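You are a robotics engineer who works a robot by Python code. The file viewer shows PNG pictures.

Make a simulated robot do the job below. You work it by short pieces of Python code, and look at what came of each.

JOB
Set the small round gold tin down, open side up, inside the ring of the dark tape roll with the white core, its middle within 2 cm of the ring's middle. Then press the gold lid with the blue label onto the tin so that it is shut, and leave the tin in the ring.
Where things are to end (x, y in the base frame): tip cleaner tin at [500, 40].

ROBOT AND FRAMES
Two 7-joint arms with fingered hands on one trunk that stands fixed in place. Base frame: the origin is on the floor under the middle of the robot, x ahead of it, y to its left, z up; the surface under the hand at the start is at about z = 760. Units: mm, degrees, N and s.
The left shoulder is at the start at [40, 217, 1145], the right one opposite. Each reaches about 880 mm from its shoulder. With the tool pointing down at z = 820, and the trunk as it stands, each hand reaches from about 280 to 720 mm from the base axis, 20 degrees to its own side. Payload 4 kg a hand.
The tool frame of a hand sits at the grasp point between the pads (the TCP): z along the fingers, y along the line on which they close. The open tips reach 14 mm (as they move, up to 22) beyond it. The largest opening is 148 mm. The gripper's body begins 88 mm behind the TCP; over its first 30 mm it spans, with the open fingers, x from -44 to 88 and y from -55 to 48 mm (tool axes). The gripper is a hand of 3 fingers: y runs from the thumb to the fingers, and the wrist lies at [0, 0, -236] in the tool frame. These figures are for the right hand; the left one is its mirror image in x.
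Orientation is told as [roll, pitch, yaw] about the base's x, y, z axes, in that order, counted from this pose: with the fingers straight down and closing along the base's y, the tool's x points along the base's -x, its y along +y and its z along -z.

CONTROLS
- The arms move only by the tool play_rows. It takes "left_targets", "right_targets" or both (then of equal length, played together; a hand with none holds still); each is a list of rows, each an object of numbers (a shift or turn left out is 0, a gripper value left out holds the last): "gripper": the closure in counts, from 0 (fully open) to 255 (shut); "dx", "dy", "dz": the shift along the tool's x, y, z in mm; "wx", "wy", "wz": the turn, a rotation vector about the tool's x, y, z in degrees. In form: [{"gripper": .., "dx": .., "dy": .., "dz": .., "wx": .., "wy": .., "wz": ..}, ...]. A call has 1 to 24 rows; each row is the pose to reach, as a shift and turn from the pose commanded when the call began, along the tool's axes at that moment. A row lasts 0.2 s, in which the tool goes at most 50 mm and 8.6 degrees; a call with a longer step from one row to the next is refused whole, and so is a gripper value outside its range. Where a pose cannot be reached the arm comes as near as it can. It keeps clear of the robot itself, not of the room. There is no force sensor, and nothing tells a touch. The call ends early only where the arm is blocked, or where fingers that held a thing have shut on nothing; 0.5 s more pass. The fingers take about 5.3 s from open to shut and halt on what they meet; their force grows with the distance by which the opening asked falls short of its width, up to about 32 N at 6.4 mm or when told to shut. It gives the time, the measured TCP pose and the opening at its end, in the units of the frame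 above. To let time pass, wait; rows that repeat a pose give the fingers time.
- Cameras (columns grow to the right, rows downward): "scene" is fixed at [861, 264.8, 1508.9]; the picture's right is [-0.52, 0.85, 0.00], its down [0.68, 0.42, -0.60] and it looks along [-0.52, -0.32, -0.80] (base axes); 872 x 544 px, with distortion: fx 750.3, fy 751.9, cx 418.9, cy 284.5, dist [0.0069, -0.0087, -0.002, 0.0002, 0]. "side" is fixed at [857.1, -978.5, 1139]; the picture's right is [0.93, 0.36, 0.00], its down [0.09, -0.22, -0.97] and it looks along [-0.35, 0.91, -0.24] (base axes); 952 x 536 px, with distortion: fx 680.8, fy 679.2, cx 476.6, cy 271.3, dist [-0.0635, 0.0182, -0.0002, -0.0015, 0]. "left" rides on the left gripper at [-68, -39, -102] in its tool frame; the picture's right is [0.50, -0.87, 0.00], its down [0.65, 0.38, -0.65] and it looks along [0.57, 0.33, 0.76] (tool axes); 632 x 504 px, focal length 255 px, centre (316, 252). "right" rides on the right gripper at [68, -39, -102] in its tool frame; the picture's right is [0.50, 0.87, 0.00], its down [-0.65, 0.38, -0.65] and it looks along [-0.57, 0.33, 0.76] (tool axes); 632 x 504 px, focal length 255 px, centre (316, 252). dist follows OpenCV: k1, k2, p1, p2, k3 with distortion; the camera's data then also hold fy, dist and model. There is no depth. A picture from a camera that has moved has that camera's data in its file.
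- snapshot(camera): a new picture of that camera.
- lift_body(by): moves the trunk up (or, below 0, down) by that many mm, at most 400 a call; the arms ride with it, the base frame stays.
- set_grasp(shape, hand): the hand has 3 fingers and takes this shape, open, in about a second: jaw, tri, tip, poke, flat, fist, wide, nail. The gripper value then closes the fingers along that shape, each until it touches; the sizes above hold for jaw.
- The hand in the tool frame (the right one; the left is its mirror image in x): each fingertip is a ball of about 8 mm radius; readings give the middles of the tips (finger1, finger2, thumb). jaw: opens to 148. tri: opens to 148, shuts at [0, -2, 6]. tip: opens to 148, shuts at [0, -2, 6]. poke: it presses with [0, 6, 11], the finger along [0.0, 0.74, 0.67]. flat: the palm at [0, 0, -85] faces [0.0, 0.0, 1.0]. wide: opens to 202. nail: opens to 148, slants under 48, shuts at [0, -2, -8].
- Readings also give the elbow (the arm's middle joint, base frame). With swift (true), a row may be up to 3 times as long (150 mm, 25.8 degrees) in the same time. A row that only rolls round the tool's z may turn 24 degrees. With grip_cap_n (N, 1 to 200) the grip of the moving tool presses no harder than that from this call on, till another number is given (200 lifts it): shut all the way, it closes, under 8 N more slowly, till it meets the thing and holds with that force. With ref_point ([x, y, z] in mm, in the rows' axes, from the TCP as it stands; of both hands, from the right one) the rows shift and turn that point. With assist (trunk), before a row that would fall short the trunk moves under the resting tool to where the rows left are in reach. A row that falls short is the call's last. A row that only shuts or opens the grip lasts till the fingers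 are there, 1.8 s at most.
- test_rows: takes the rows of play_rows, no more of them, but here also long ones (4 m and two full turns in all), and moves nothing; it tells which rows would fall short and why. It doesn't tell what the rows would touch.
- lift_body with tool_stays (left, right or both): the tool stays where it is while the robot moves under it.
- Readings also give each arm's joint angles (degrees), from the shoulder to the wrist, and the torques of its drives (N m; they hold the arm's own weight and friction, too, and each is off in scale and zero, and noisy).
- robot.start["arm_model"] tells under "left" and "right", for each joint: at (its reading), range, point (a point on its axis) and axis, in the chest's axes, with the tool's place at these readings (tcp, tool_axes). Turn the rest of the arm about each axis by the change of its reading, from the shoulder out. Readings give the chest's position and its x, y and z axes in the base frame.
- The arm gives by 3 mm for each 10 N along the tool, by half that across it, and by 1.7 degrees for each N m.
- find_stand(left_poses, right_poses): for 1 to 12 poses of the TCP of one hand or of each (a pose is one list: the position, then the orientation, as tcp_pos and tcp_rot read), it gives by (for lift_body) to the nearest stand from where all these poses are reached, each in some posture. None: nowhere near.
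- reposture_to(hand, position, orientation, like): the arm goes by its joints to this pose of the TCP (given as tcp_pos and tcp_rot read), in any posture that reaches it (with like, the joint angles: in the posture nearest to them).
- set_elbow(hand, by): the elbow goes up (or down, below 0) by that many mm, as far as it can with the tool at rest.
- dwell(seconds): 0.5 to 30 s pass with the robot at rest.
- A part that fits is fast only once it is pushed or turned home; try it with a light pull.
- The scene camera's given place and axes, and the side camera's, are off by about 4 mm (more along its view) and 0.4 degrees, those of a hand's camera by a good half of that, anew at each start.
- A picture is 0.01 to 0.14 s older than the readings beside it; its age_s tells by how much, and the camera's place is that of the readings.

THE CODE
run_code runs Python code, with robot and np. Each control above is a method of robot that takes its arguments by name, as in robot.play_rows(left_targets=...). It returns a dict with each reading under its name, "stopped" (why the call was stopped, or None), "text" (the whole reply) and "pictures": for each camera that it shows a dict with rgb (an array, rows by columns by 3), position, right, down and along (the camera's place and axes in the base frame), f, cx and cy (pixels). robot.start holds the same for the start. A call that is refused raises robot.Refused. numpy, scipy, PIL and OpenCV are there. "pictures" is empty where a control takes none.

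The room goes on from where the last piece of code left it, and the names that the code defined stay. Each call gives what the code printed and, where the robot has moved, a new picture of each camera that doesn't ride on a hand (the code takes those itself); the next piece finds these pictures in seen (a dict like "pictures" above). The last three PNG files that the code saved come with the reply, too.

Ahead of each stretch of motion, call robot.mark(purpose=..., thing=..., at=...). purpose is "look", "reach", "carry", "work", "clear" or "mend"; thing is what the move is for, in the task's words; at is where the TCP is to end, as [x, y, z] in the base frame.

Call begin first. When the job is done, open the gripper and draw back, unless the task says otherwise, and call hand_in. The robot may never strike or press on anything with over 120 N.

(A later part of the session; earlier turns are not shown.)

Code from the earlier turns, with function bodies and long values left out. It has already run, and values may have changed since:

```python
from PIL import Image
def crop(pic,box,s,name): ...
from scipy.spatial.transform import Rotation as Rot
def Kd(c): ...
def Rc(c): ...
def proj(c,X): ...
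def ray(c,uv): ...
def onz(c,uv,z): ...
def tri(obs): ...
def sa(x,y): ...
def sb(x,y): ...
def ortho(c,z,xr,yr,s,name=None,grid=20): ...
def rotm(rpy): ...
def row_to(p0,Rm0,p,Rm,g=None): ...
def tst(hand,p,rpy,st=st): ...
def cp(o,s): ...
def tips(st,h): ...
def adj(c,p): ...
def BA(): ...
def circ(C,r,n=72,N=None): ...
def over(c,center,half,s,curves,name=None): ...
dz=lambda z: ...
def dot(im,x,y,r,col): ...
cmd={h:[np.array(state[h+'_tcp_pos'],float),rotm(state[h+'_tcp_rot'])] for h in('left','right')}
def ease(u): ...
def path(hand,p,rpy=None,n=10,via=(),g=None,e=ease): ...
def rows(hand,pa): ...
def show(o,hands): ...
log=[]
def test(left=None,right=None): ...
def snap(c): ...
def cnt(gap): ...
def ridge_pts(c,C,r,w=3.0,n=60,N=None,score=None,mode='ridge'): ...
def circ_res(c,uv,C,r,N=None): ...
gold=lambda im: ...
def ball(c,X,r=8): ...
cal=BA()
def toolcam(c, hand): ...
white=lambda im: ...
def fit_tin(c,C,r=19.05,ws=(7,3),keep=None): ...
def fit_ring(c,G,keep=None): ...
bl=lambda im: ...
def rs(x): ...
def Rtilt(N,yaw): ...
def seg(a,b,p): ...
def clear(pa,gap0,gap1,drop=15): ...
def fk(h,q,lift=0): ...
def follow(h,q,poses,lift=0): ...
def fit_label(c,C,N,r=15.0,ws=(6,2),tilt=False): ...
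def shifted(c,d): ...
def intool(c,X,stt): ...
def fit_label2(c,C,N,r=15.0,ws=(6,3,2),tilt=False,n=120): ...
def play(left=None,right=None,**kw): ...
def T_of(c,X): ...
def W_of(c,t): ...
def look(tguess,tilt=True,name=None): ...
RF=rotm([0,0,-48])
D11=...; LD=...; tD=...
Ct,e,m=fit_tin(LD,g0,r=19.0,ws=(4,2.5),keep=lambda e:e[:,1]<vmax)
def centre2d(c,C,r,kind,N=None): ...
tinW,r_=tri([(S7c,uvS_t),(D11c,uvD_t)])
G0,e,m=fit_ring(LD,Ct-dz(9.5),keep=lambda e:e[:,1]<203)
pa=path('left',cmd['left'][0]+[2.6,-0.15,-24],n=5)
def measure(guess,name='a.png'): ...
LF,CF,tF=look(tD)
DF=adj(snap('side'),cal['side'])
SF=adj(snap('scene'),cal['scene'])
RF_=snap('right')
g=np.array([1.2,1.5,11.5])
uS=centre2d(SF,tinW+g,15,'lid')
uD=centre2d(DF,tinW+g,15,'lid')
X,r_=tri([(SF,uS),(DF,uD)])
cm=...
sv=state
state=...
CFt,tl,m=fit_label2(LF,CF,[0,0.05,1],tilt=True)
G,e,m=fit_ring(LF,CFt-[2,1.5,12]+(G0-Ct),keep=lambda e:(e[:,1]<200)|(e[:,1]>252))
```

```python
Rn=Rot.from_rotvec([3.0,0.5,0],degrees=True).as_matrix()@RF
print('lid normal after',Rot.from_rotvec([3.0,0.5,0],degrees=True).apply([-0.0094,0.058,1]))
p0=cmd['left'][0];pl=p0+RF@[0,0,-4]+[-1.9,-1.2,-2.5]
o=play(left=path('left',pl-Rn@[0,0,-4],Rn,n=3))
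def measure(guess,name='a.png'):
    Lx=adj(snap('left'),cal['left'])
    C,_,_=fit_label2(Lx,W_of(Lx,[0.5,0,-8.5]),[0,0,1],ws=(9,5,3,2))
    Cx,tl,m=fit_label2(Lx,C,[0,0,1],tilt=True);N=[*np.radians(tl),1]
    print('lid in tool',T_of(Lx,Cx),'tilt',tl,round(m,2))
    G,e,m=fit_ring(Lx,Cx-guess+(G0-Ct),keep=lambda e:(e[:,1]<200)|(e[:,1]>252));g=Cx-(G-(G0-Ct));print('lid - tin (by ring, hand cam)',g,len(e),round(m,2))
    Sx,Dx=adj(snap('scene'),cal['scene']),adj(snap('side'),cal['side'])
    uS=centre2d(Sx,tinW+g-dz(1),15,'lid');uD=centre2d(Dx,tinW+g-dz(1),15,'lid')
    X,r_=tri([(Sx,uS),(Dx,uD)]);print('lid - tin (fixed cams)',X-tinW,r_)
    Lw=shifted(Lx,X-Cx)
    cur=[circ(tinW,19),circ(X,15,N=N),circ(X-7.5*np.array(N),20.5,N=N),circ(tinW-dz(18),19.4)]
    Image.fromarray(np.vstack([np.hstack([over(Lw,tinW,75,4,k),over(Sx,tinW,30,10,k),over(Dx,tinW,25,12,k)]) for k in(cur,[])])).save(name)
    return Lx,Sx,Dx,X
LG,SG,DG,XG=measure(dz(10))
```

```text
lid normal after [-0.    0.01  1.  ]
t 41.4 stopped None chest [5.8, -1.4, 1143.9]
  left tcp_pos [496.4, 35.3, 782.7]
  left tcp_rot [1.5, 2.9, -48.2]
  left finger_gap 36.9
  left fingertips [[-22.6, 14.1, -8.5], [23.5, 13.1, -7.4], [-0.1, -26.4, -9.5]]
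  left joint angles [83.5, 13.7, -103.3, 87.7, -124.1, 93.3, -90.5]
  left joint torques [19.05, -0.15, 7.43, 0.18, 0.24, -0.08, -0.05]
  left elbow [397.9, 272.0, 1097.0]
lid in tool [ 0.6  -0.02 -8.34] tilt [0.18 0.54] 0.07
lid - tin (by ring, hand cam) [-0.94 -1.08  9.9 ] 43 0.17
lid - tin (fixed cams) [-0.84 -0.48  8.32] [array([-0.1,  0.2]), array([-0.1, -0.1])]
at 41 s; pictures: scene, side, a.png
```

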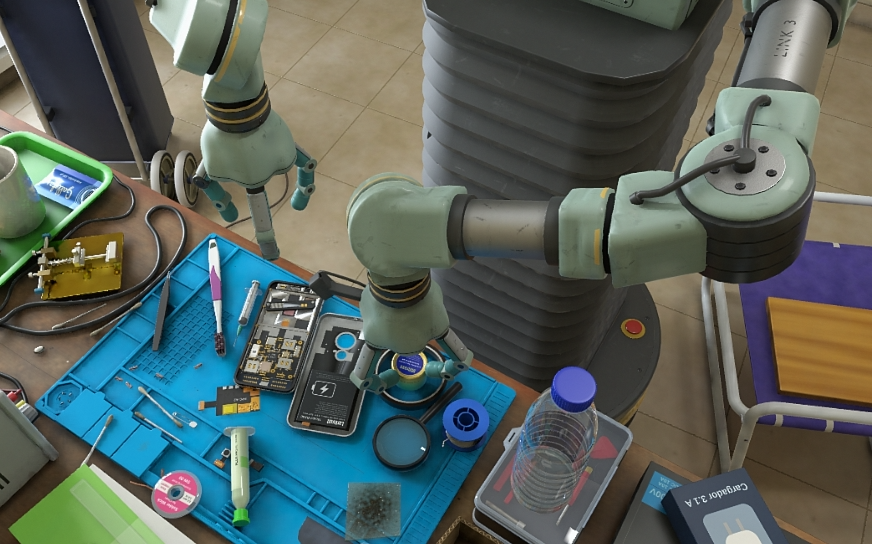

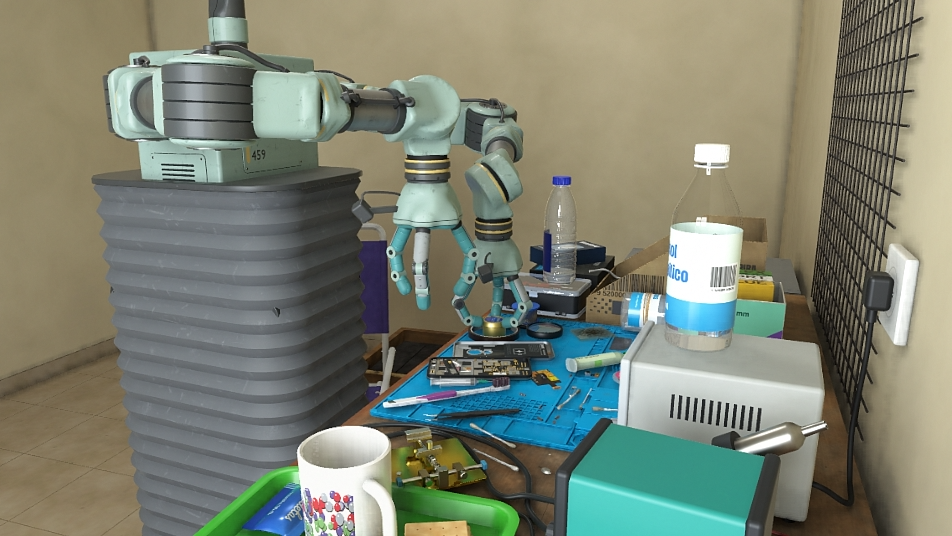

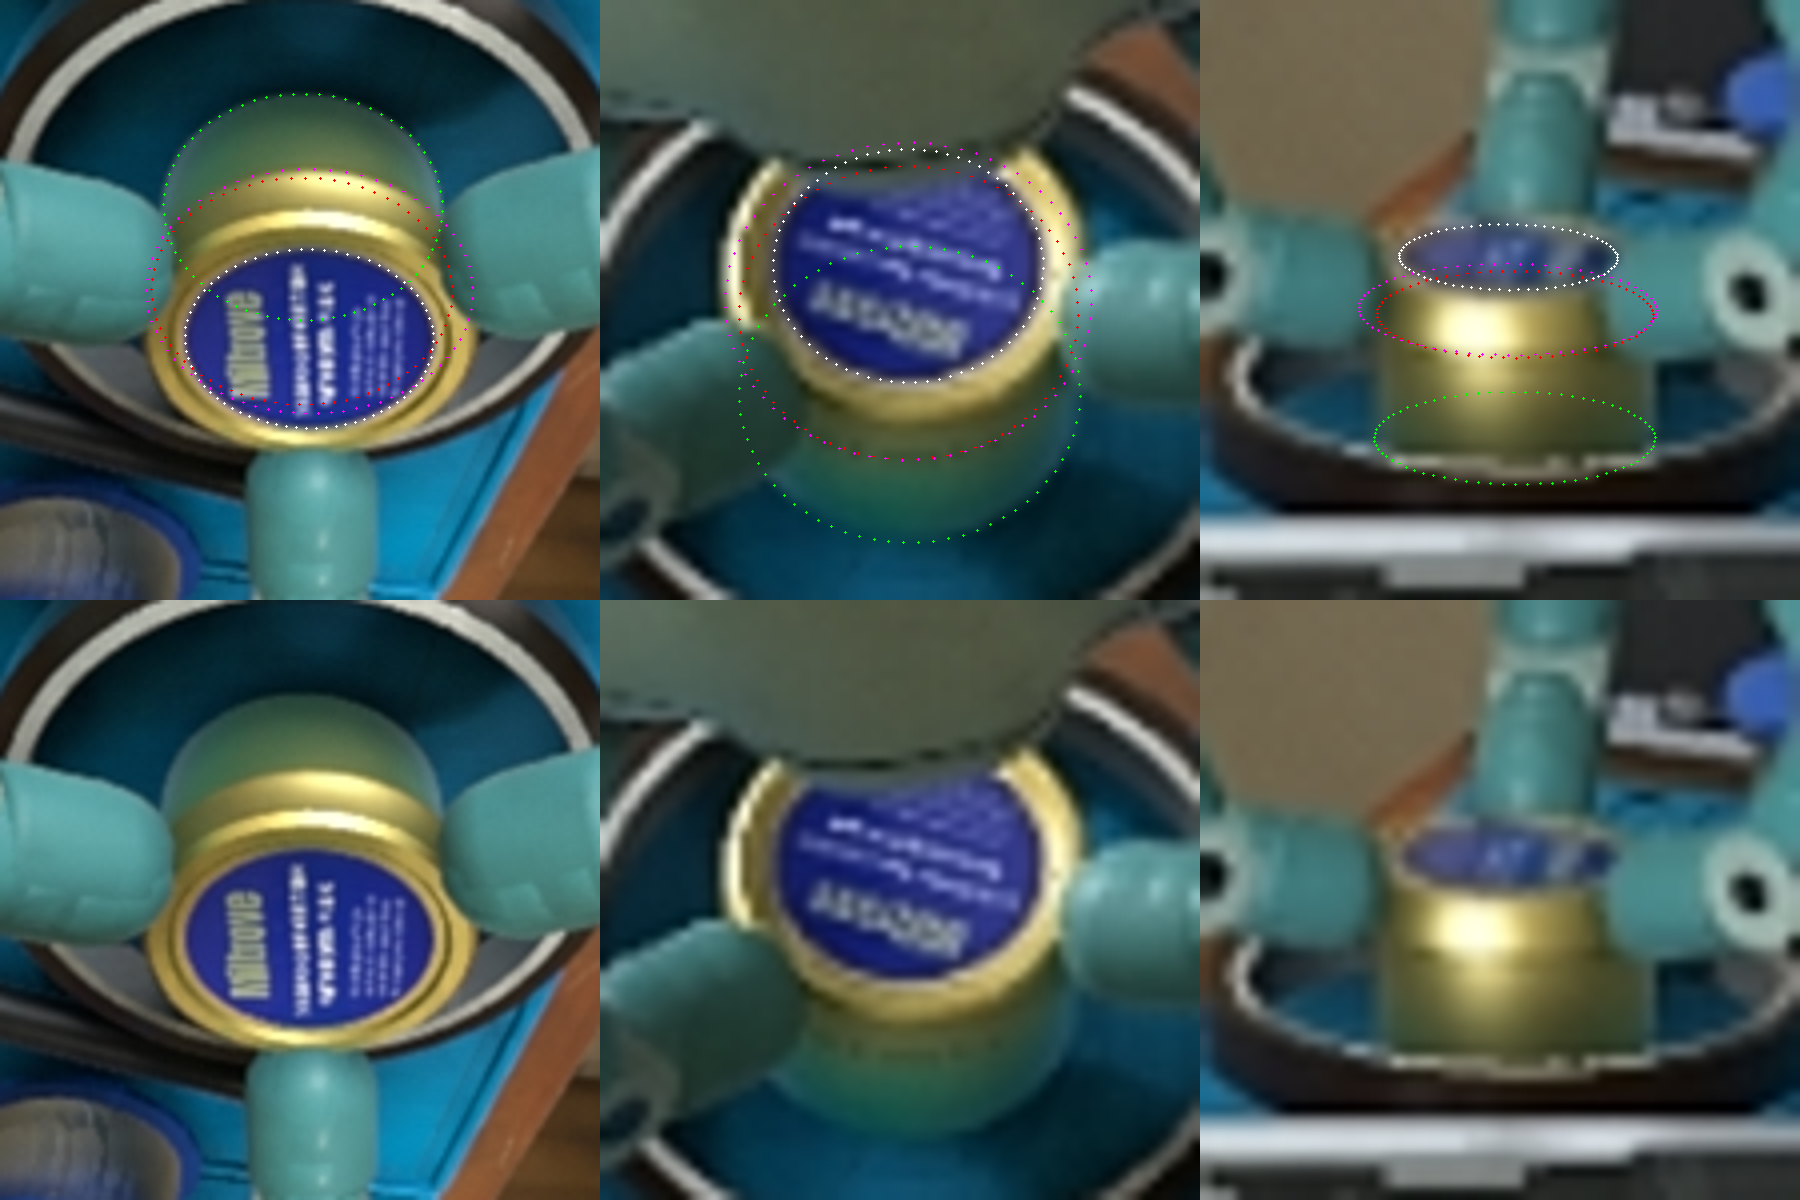

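```python
p0,Rn=cmd['left']
robot.mark(purpose='work',thing='gold lid with the blue label',at=[float(v) for v in (p0+[0.7,0.45,-6]).round(1)])
o=play(left=[(p0+[0.7,0.45,-z],Rn,None) for z in(0.3,1.8,3.6,5.2,6)])
LH,SH,DH,XH=measure(dz(4.5))
```

```text
t 42.8 stopped None chest [5.2, -1.3, 1144.0]
  left tcp_pos [497.2, 33.9, 779.1]
  left tcp_rot [1.5, 2.9, -48.1]
  left finger_gap 36.9
  left fingertips [[-22.1, 13.0, -7.4], [21.9, 13.1, -8.5], [-0.1, -26.4, -9.5]]
  left joint angles [83.0, 13.5, -103.4, 86.9, -124.2, 92.9, -90.8]
  left joint torques [16.96, -0.39, 6.07, 0.09, 0.23, -0.21, -0.04]
  left elbow [397.4, 276.4, 1095.4]
lid in tool [ 0.05  0.2  -6.22] tilt [-1.7  -0.14] 0.06
lid - tin (by ring, hand cam) [ 0.86 -1.    3.79] 43 0.1
lid - tin (fixed cams) [ 1.42 -0.32  2.73] [array([-0.1,  0.4]), array([-0.2, -0.2])]
at 43 s; pictures: scene, side, a.png
```

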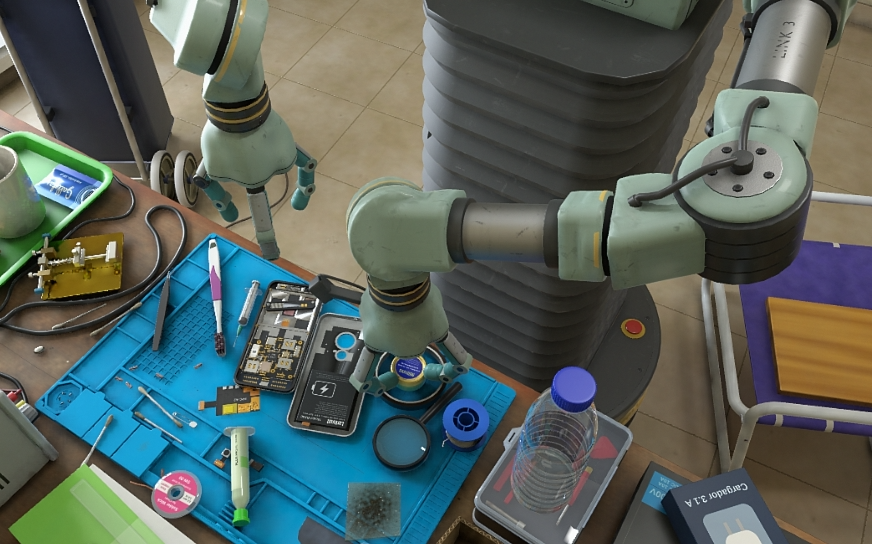

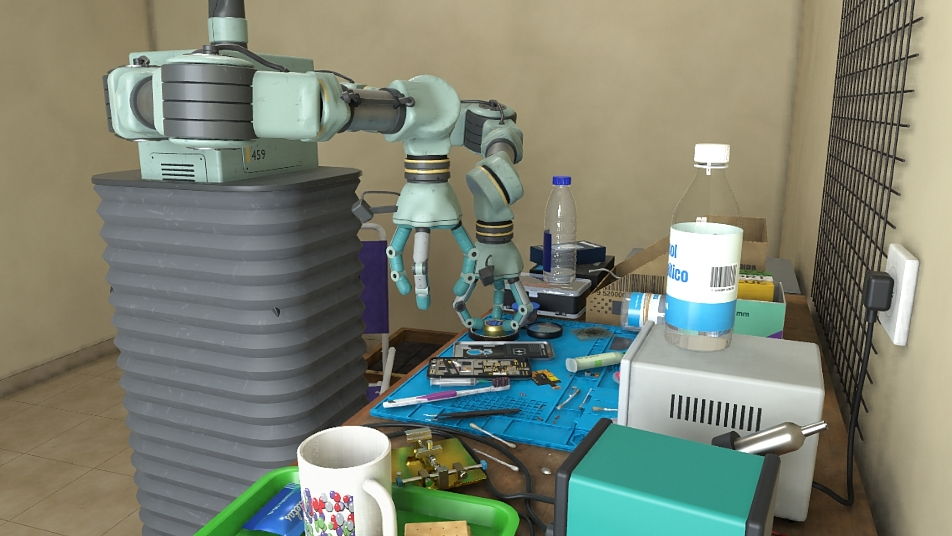

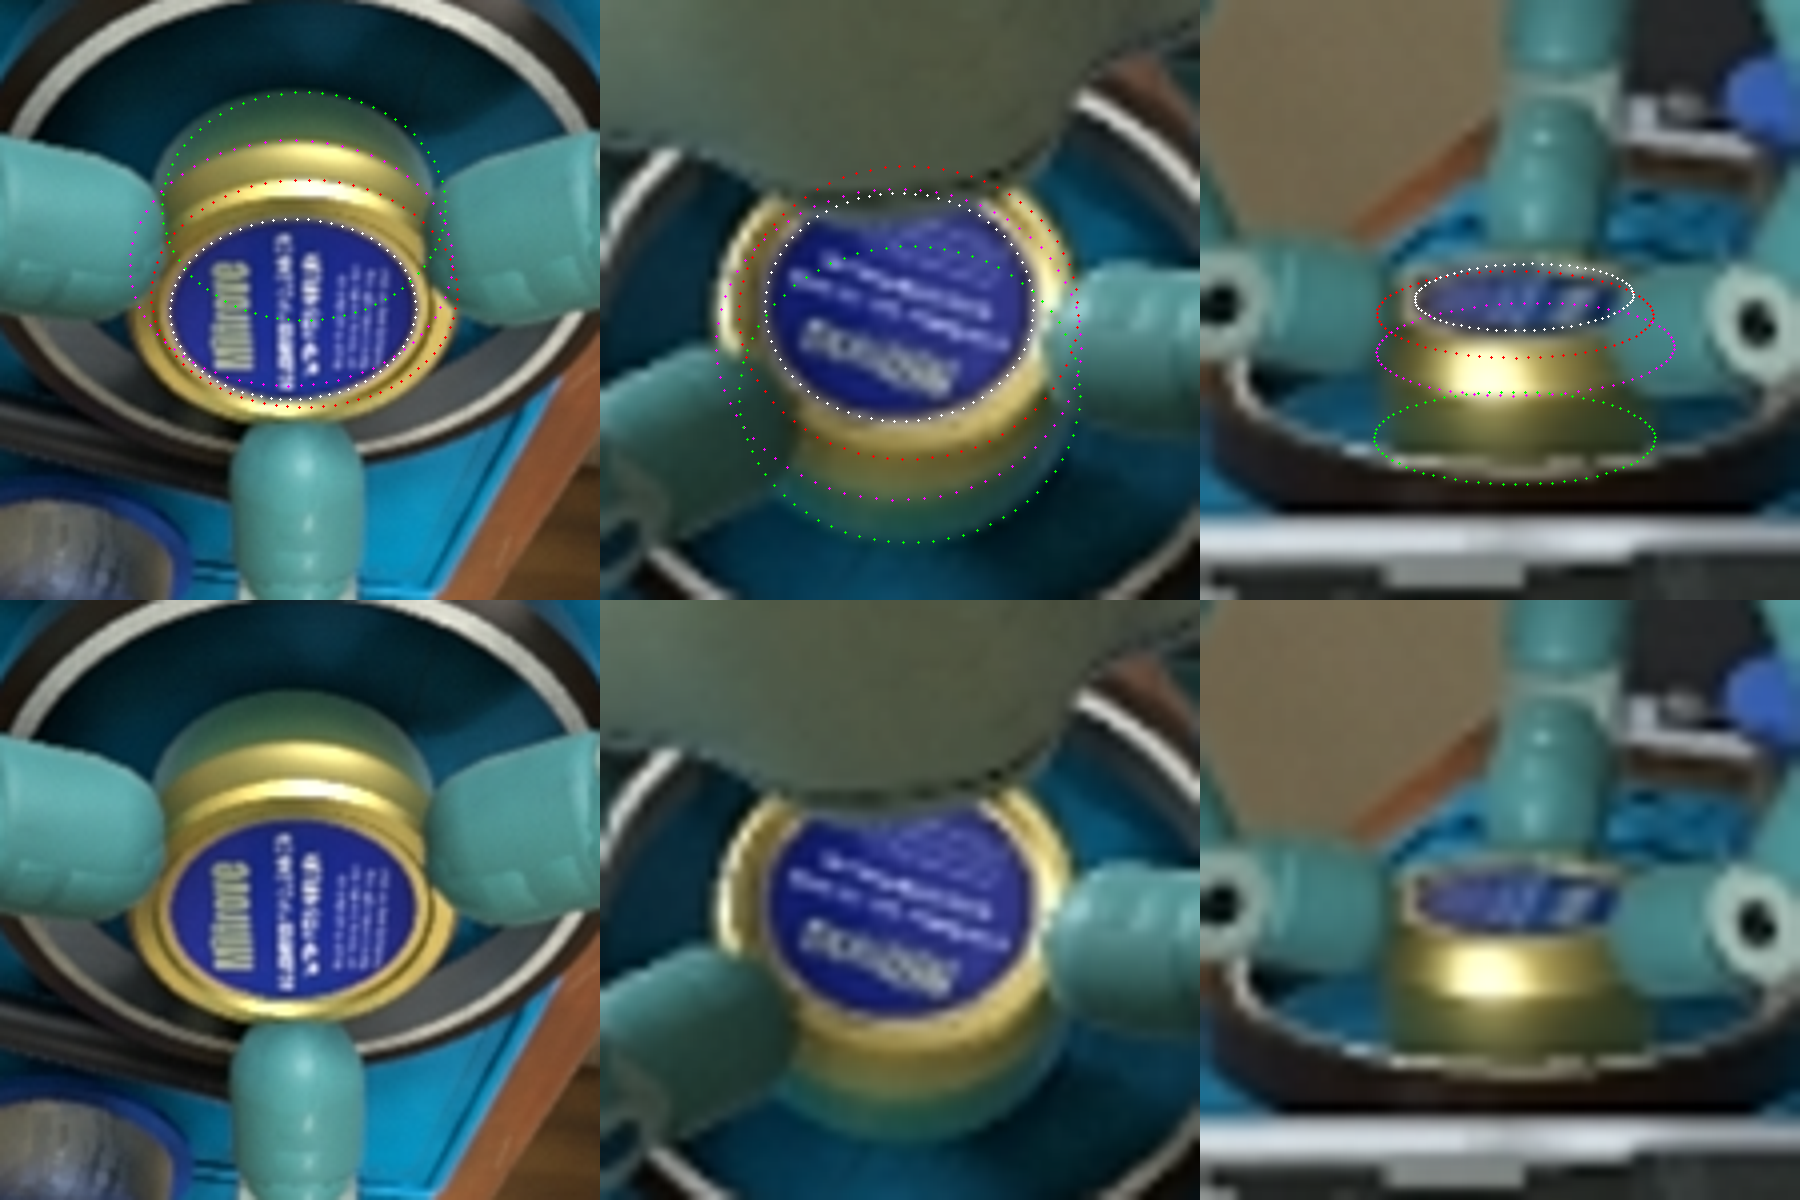

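```python
p0,Rn=cmd['left'];print(p0)
robot.mark(purpose='work',thing='gold lid with the blue label',at=[497,35,783])
pa=[(p0,Rn,cnt(48))]+path('left',[p0[0]-0.3,p0[1],793],RF,n=4,g=cnt(48))
o=play(left=pa)
def measure(guess,name='a.png'):
    Lx=adj(snap('left'),cal['left'])
    im=np.asarray(Lx['rgb'],float)[130:300,250:380];mk=((im[...,2]>im[...,1]+40)&(im[...,1]<im[...,0]+15)&(im[...,0]<110)).astype(np.uint8)
    Sx,Dx=adj(snap('scene'),cal['scene']),adj(snap('side'),cal['side'])
    uS=centre2d(Sx,tinW+guess,15,'lid');uD=centre2d(Dx,tinW+guess,15,'lid')
    X,r_=tri([(Sx,uS),(Dx,uD)]);print('lid - tin0 (fixed cams)',X-tinW,r_)
    tg=(X-np.array(state['left_tcp_pos'])+[0.8,0,1])@cmd['left'][1]
    C,_,_=fit_label2(Lx,W_of(Lx,tg),[0,0,1],ws=(9,5,3,2))
    Cx,tl,m=fit_label2(Lx,C,[0,0,1],tilt=True);N=[*np.radians(tl),1]
    print('lid in tool',T_of(Lx,Cx),'tilt',tl,round(m,2))
    G,e,m=fit_ring(Lx,Cx-(X-tinW)+(G0-Ct));g=Cx-(G-(G0-Ct));print('lid - tin0 (by ring, hand cam)',g,len(e),round(m,2))
    Lw=shifted(Lx,X-Cx)
    cur=[circ(tinW,19),circ(X,15,N=N),circ(X-7.5*np.array(N),20.5,N=N),circ(tinW-dz(18),19.4)]
    Image.fromarray(np.vstack([np.hstack([over(Lw,tinW,75,4,k),over(Sx,tinW,30,10,k),over(Dx,tinW,25,12,k)]) for k in(cur,[])])).save(name)
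    return Lx,Sx,Dx,X,T_of(Lx,Cx)
LI,SI,DI,XI,tI=measure(np.array([1,-0.3,2.7]))
```

```text
[497.87  35.51 775.51]
t 45.0 stopped None chest [5.7, -1.2, 1143.9]
  left tcp_pos [496.7, 35.4, 793.4]
  left tcp_rot [-0.1, 0.1, -47.9]
  left finger_gap 48.4
  left fingertips [[-26.8, 15.9, -7.9], [27.3, 16.1, -7.8], [0.4, -31.2, -7.8]]
  left joint angles [83.5, 16.3, -101.4, 90.5, -123.8, 91.5, -89.5]
  left joint torques [18.89, 0.59, 7.91, 0.61, 0.35, -0.22, 0.0]
  left elbow [394.4, 291.4, 1099.7]
lid - tin0 (fixed cams) [ 0.85 -0.68  1.92] [array([-0.1,  0.3]), array([-0.2, -0.1])]
lid in tool [-1.57  0.03  7.35] tilt [0.08 0.39] 0.06
lid - tin0 (by ring, hand cam) [ 0.96 -1.28  4.48] 56 0.19
at 45 s; pictures: scene, side, a.png
```

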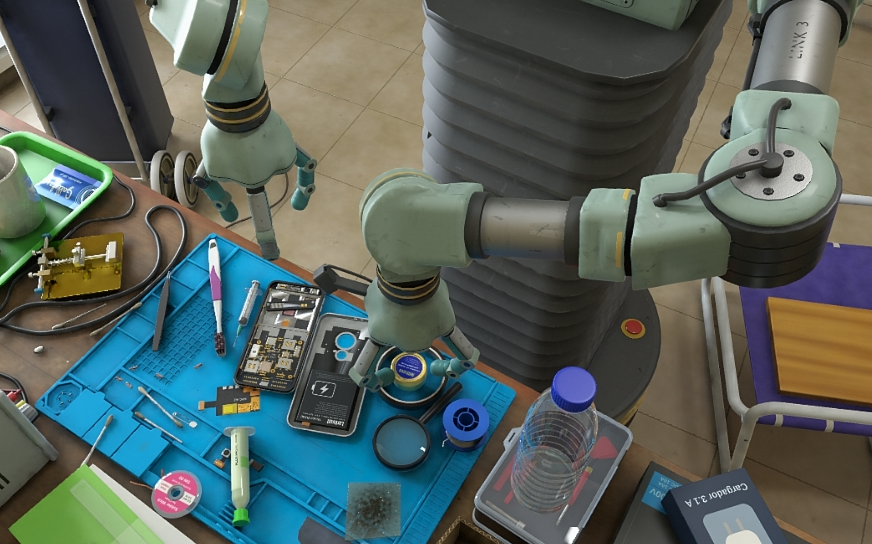

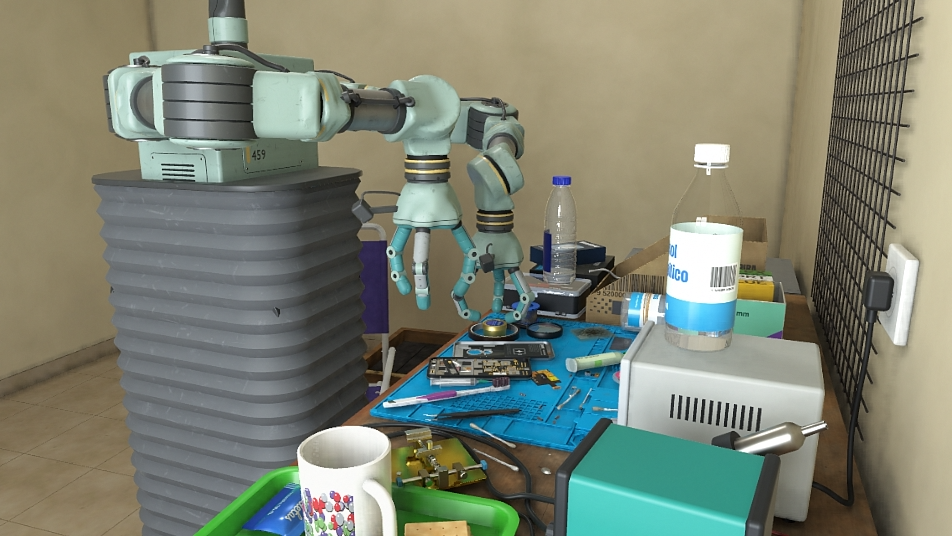

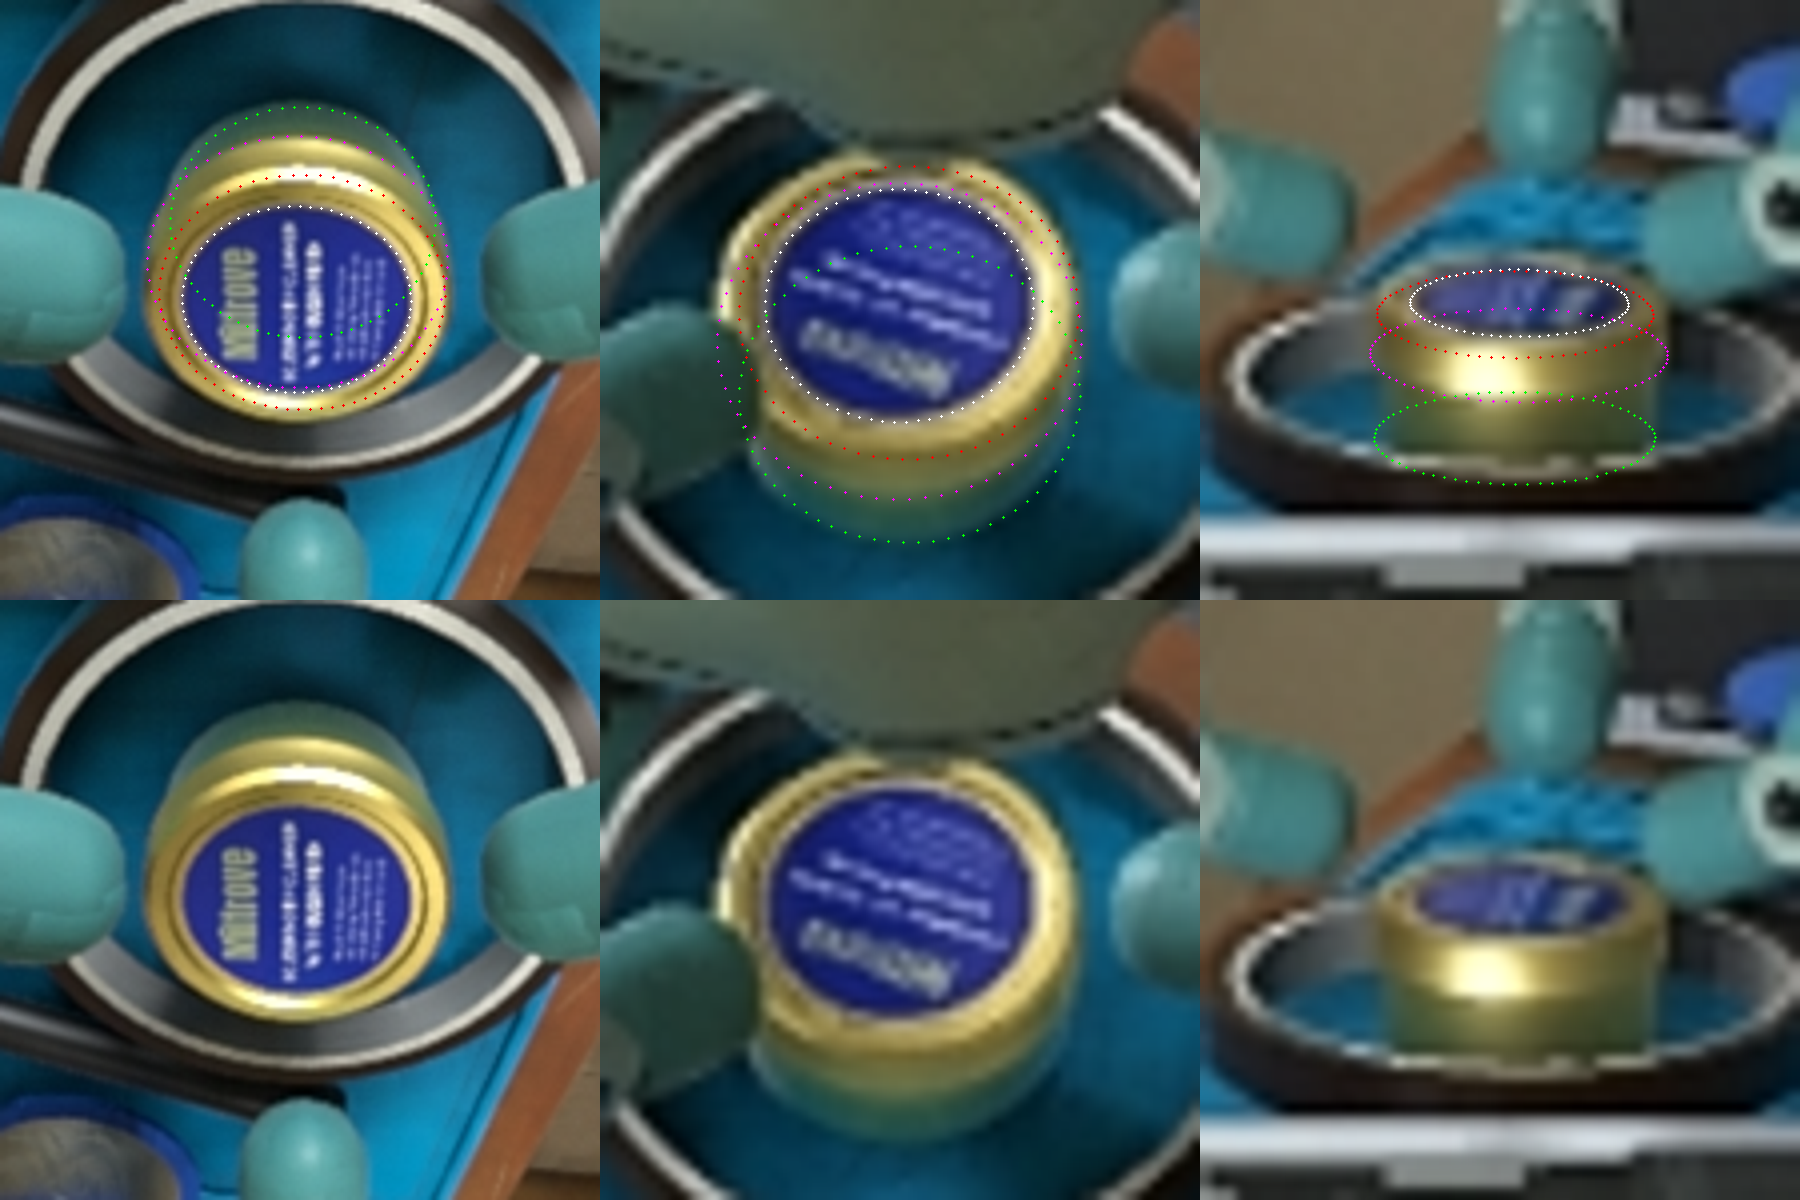

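```python
p0=cmd['left'][0]+[0.9,-0.7,0]
pa=[(cmd['left'][0],RF,cnt(14))]+[(p0-dz(z),RF,None) for z in(1.5,4.5,7.5,10,12.5,15,17,18.5,19,19)]
o=play(left=pa,grip_cap_n=30)
LJ=adj(snap('left'),cal['left']);SJ,DJ=adj(snap('scene'),cal['scene']),adj(snap('side'),cal['side'])
Image.fromarray(np.vstack([np.hstack([over(a,tinW,75,4,[]),over(b,tinW,30,10,[]),over(c,tinW,25,12,[])]) for a,b,c in((LI,SI,DI),(LJ,SJ,DJ))])).save('a.png')
```

```text
t 48.2 stopped None chest [3.0, -0.5, 1144.1]
  left tcp_pos [496.5, 33.4, 784.5]
  left tcp_rot [-0.1, -0.3, -48.0]
  left finger_gap 15.4
  left fingertips [[-12.9, 5.8, -8.8], [13.2, 7.6, -9.4], [-0.4, -15.2, -9.6]]
  left joint angles [82.4, 15.7, -101.7, 88.9, -124.1, 90.4, -89.8]
  left joint torques [12.2, -0.43, 3.14, -1.13, -0.25, -0.84, -0.07]
  left elbow [399.1, 288.3, 1092.3]
at 48 s; pictures: scene, side, a.png
```

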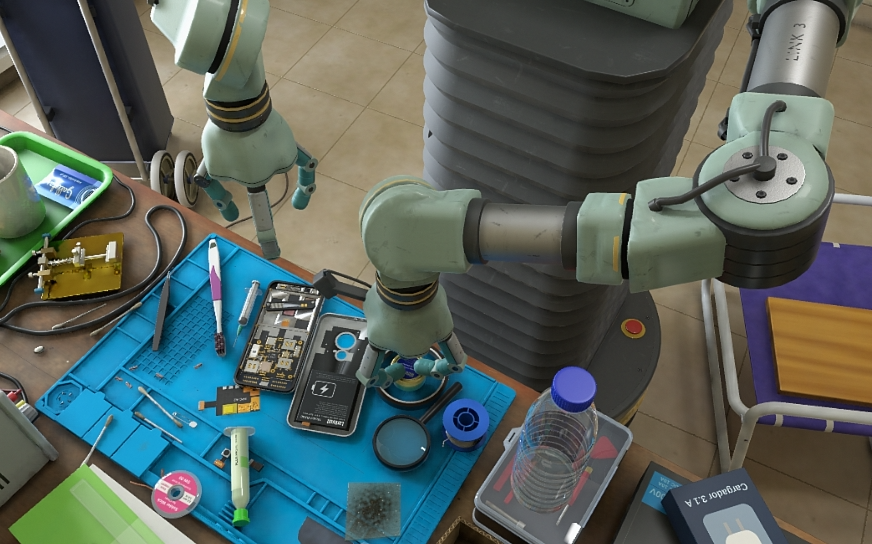

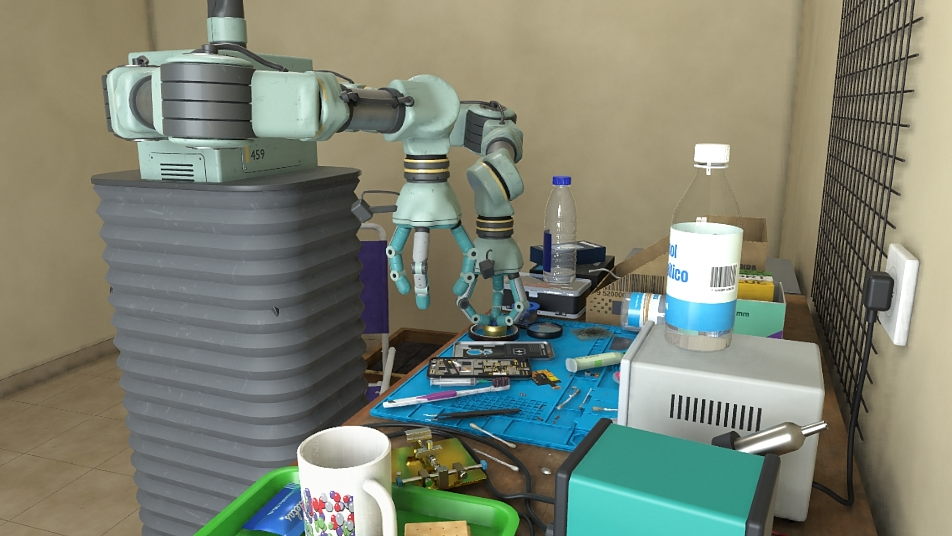

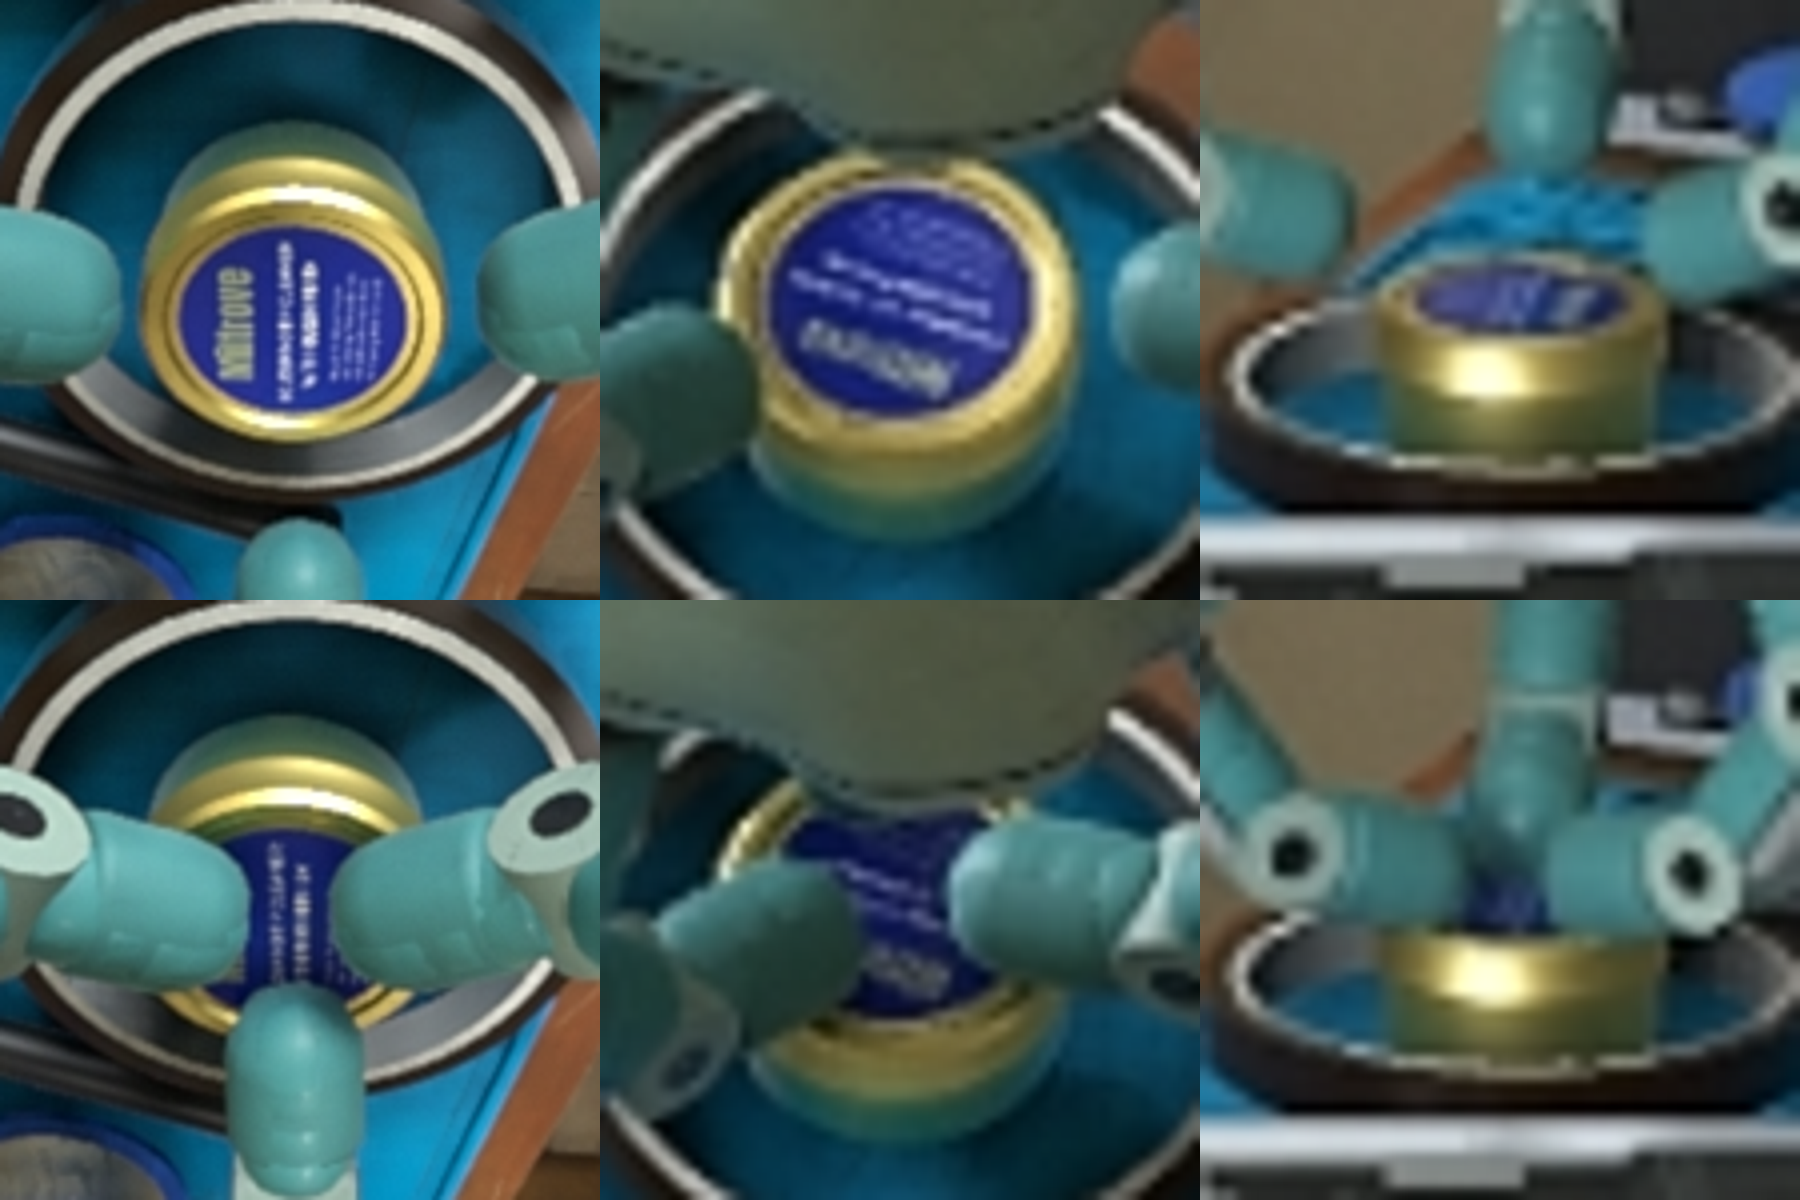

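```python
def force(o,tau0):
    t,Rt,Ps,As=fk('left',o['left_joint angles']);Jm=np.cross(As,(t-Ps)/1000)
    return -np.linalg.lstsq(Jm,np.array(o['left_joint torques'])-tau0,rcond=None)[0]
tau0=np.array([18.9,0.15,7.6,0.3,0.28,-0.17,-0.03]);print(force(state,tau0))
p0=cmd['left'][0]
o=play(left=[(p0-dz(z),RF,None) for z in(2,4.5,7,9,10,10)]);print(force(o,tau0))
LK=adj(snap('left'),cal['left']);SK,DK=adj(snap('scene'),cal['scene']),adj(snap('side'),cal['side'])
Image.fromarray(np.vstack([np.hstack([over(a,tinW,75,4,[]),over(b,tinW,30,10,[]),over(c,tinW,25,12,[])]) for a,b,c in((LJ,SJ,DJ),(LK,SK,DK))])).save('a.png')
for c in(DG,DH,DI,DJ,DK): print(np.asarray(c['rgb'],float)[322:339,489:494,0].mean(1).round())
```

```text
[-3.71  2.73 18.04]
t 50.0 stopped None chest [0.6, -0.4, 1144.7]
  left tcp_pos [497.5, 32.4, 783.4]
  left tcp_rot [-0.2, -0.4, -47.9]
  left finger_gap 15.2
  left fingertips [[-11.8, 7.3, -8.8], [13.2, 7.6, -9.4], [-0.4, -15.2, -9.6]]
  left joint angles [82.3, 15.5, -101.7, 88.3, -124.0, 90.1, -90.1]
  left joint torques [3.8, -0.39, -2.1, -1.95, -0.63, -1.37, -0.11]
  left elbow [395.7, 286.1, 1089.8]
[-5.91  4.4  37.95]
[137. 228. 253. 254. 255. 224. 201. 196. 172. 150. 129. 108.  93.  79.
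 114.  97.  36.]
[ 67.  69.  67.  71. 166. 246. 253. 254. 252. 167. 133. 116. 100.  84.
 113.  99.  36.]
[ 73.  73.  70.  80. 173. 246. 254. 254. 252. 160. 132. 116. 102.  84.
 118.  99.  36.]
[ 30.  34.  31.  30. 135. 229. 253. 254. 254. 195. 130. 115. 101.  83.
 111. 103.  36.]
[ 33.  35.  34.  22. 101. 217. 249. 252. 253. 210. 128. 117. 102.  86.
 112. 103.  36.]
at 50 s; pictures: scene, side, a.png
```

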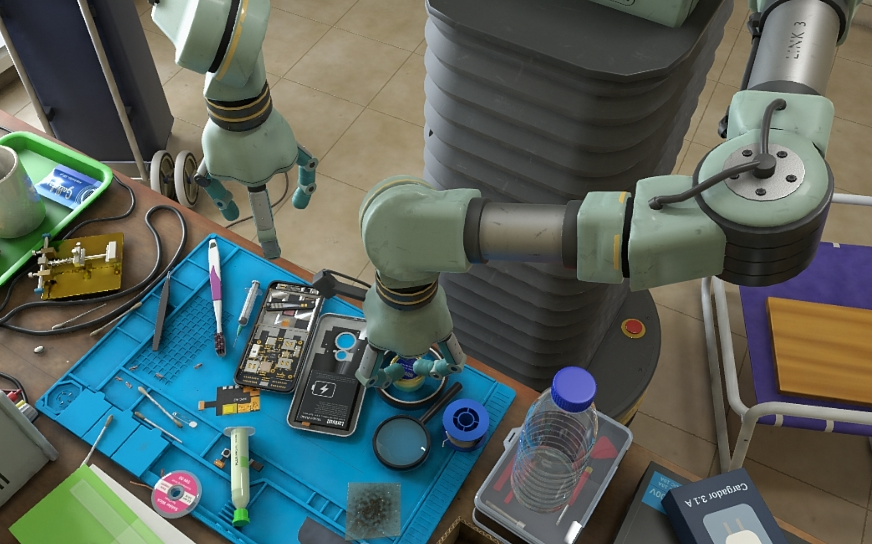

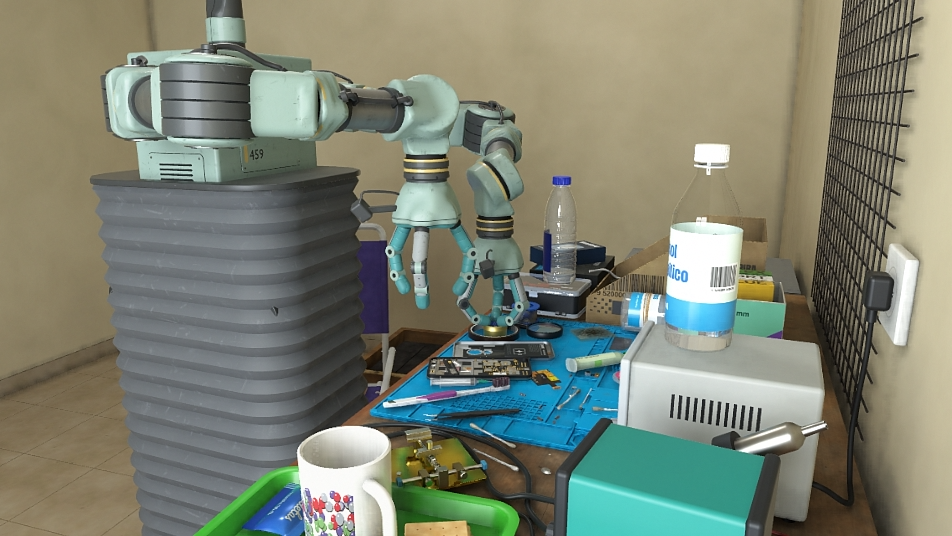

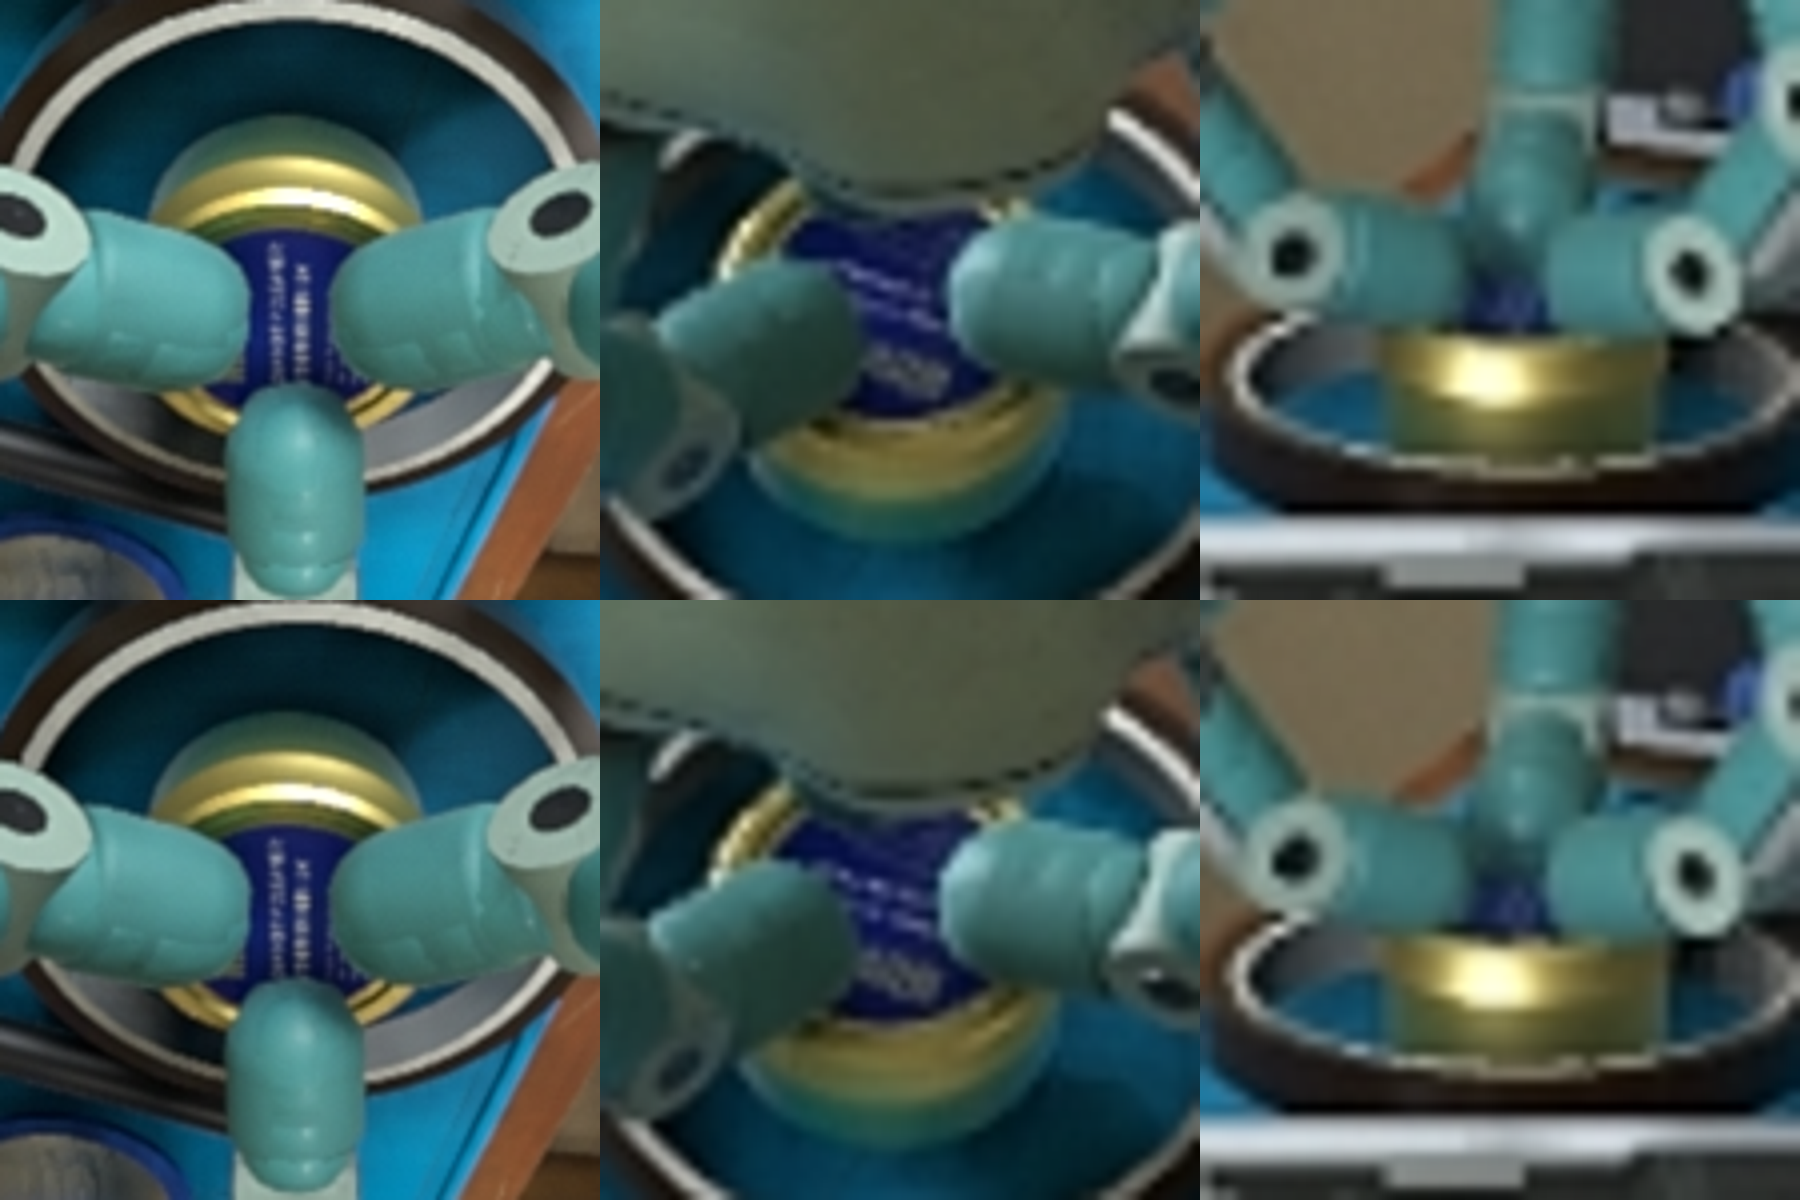

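```python
p0=cmd['left'][0];print(p0)
top=np.array([p0[0],p0[1]-0.3,790.5])
pa=path('left',top,n=5)+[(top,RF,cnt(48))]
o=play(left=pa)
LM,SM,DM,XM,tM=measure(np.array([1.3,-1,2.0]))
print(np.asarray(DM['rgb'],float)[322:339,489:494,0].mean(1).round())
```

```text
[498.47  34.81 764.  ]
t 51.7 stopped None chest [5.3, -2.0, 1144.6]
  left tcp_pos [495.8, 34.1, 792.5]
  left tcp_rot [-0.2, 0.0, -47.9]
  left finger_gap 49.1
  left fingertips [[-27.4, 15.5, -7.2], [27.3, 17.1, -7.6], [0.6, -31.8, -7.2]]
  left joint angles [83.6, 16.1, -101.8, 90.3, -123.5, 91.0, -89.3]
  left joint torques [19.17, 0.07, 7.57, 0.09, 0.3, -0.15, -0.05]
  left elbow [397.9, 290.6, 1101.4]
lid - tin0 (fixed cams) [ 2.47 -1.7   2.11] [array([-0.1,  0.4]), array([-0.2, -0.2])]
lid in tool [-3.    1.27  5.91] tilt [-0.07  0.36] 0.05
lid - tin0 (by ring, hand cam) [ 2.41 -2.37  4.38] 57 0.19
[ 67.  71.  68.  68. 151. 223. 249. 251. 251. 188. 128. 114. 100.  86.
 114. 101.  37.]
at 52 s; pictures: scene, side, a.png
```

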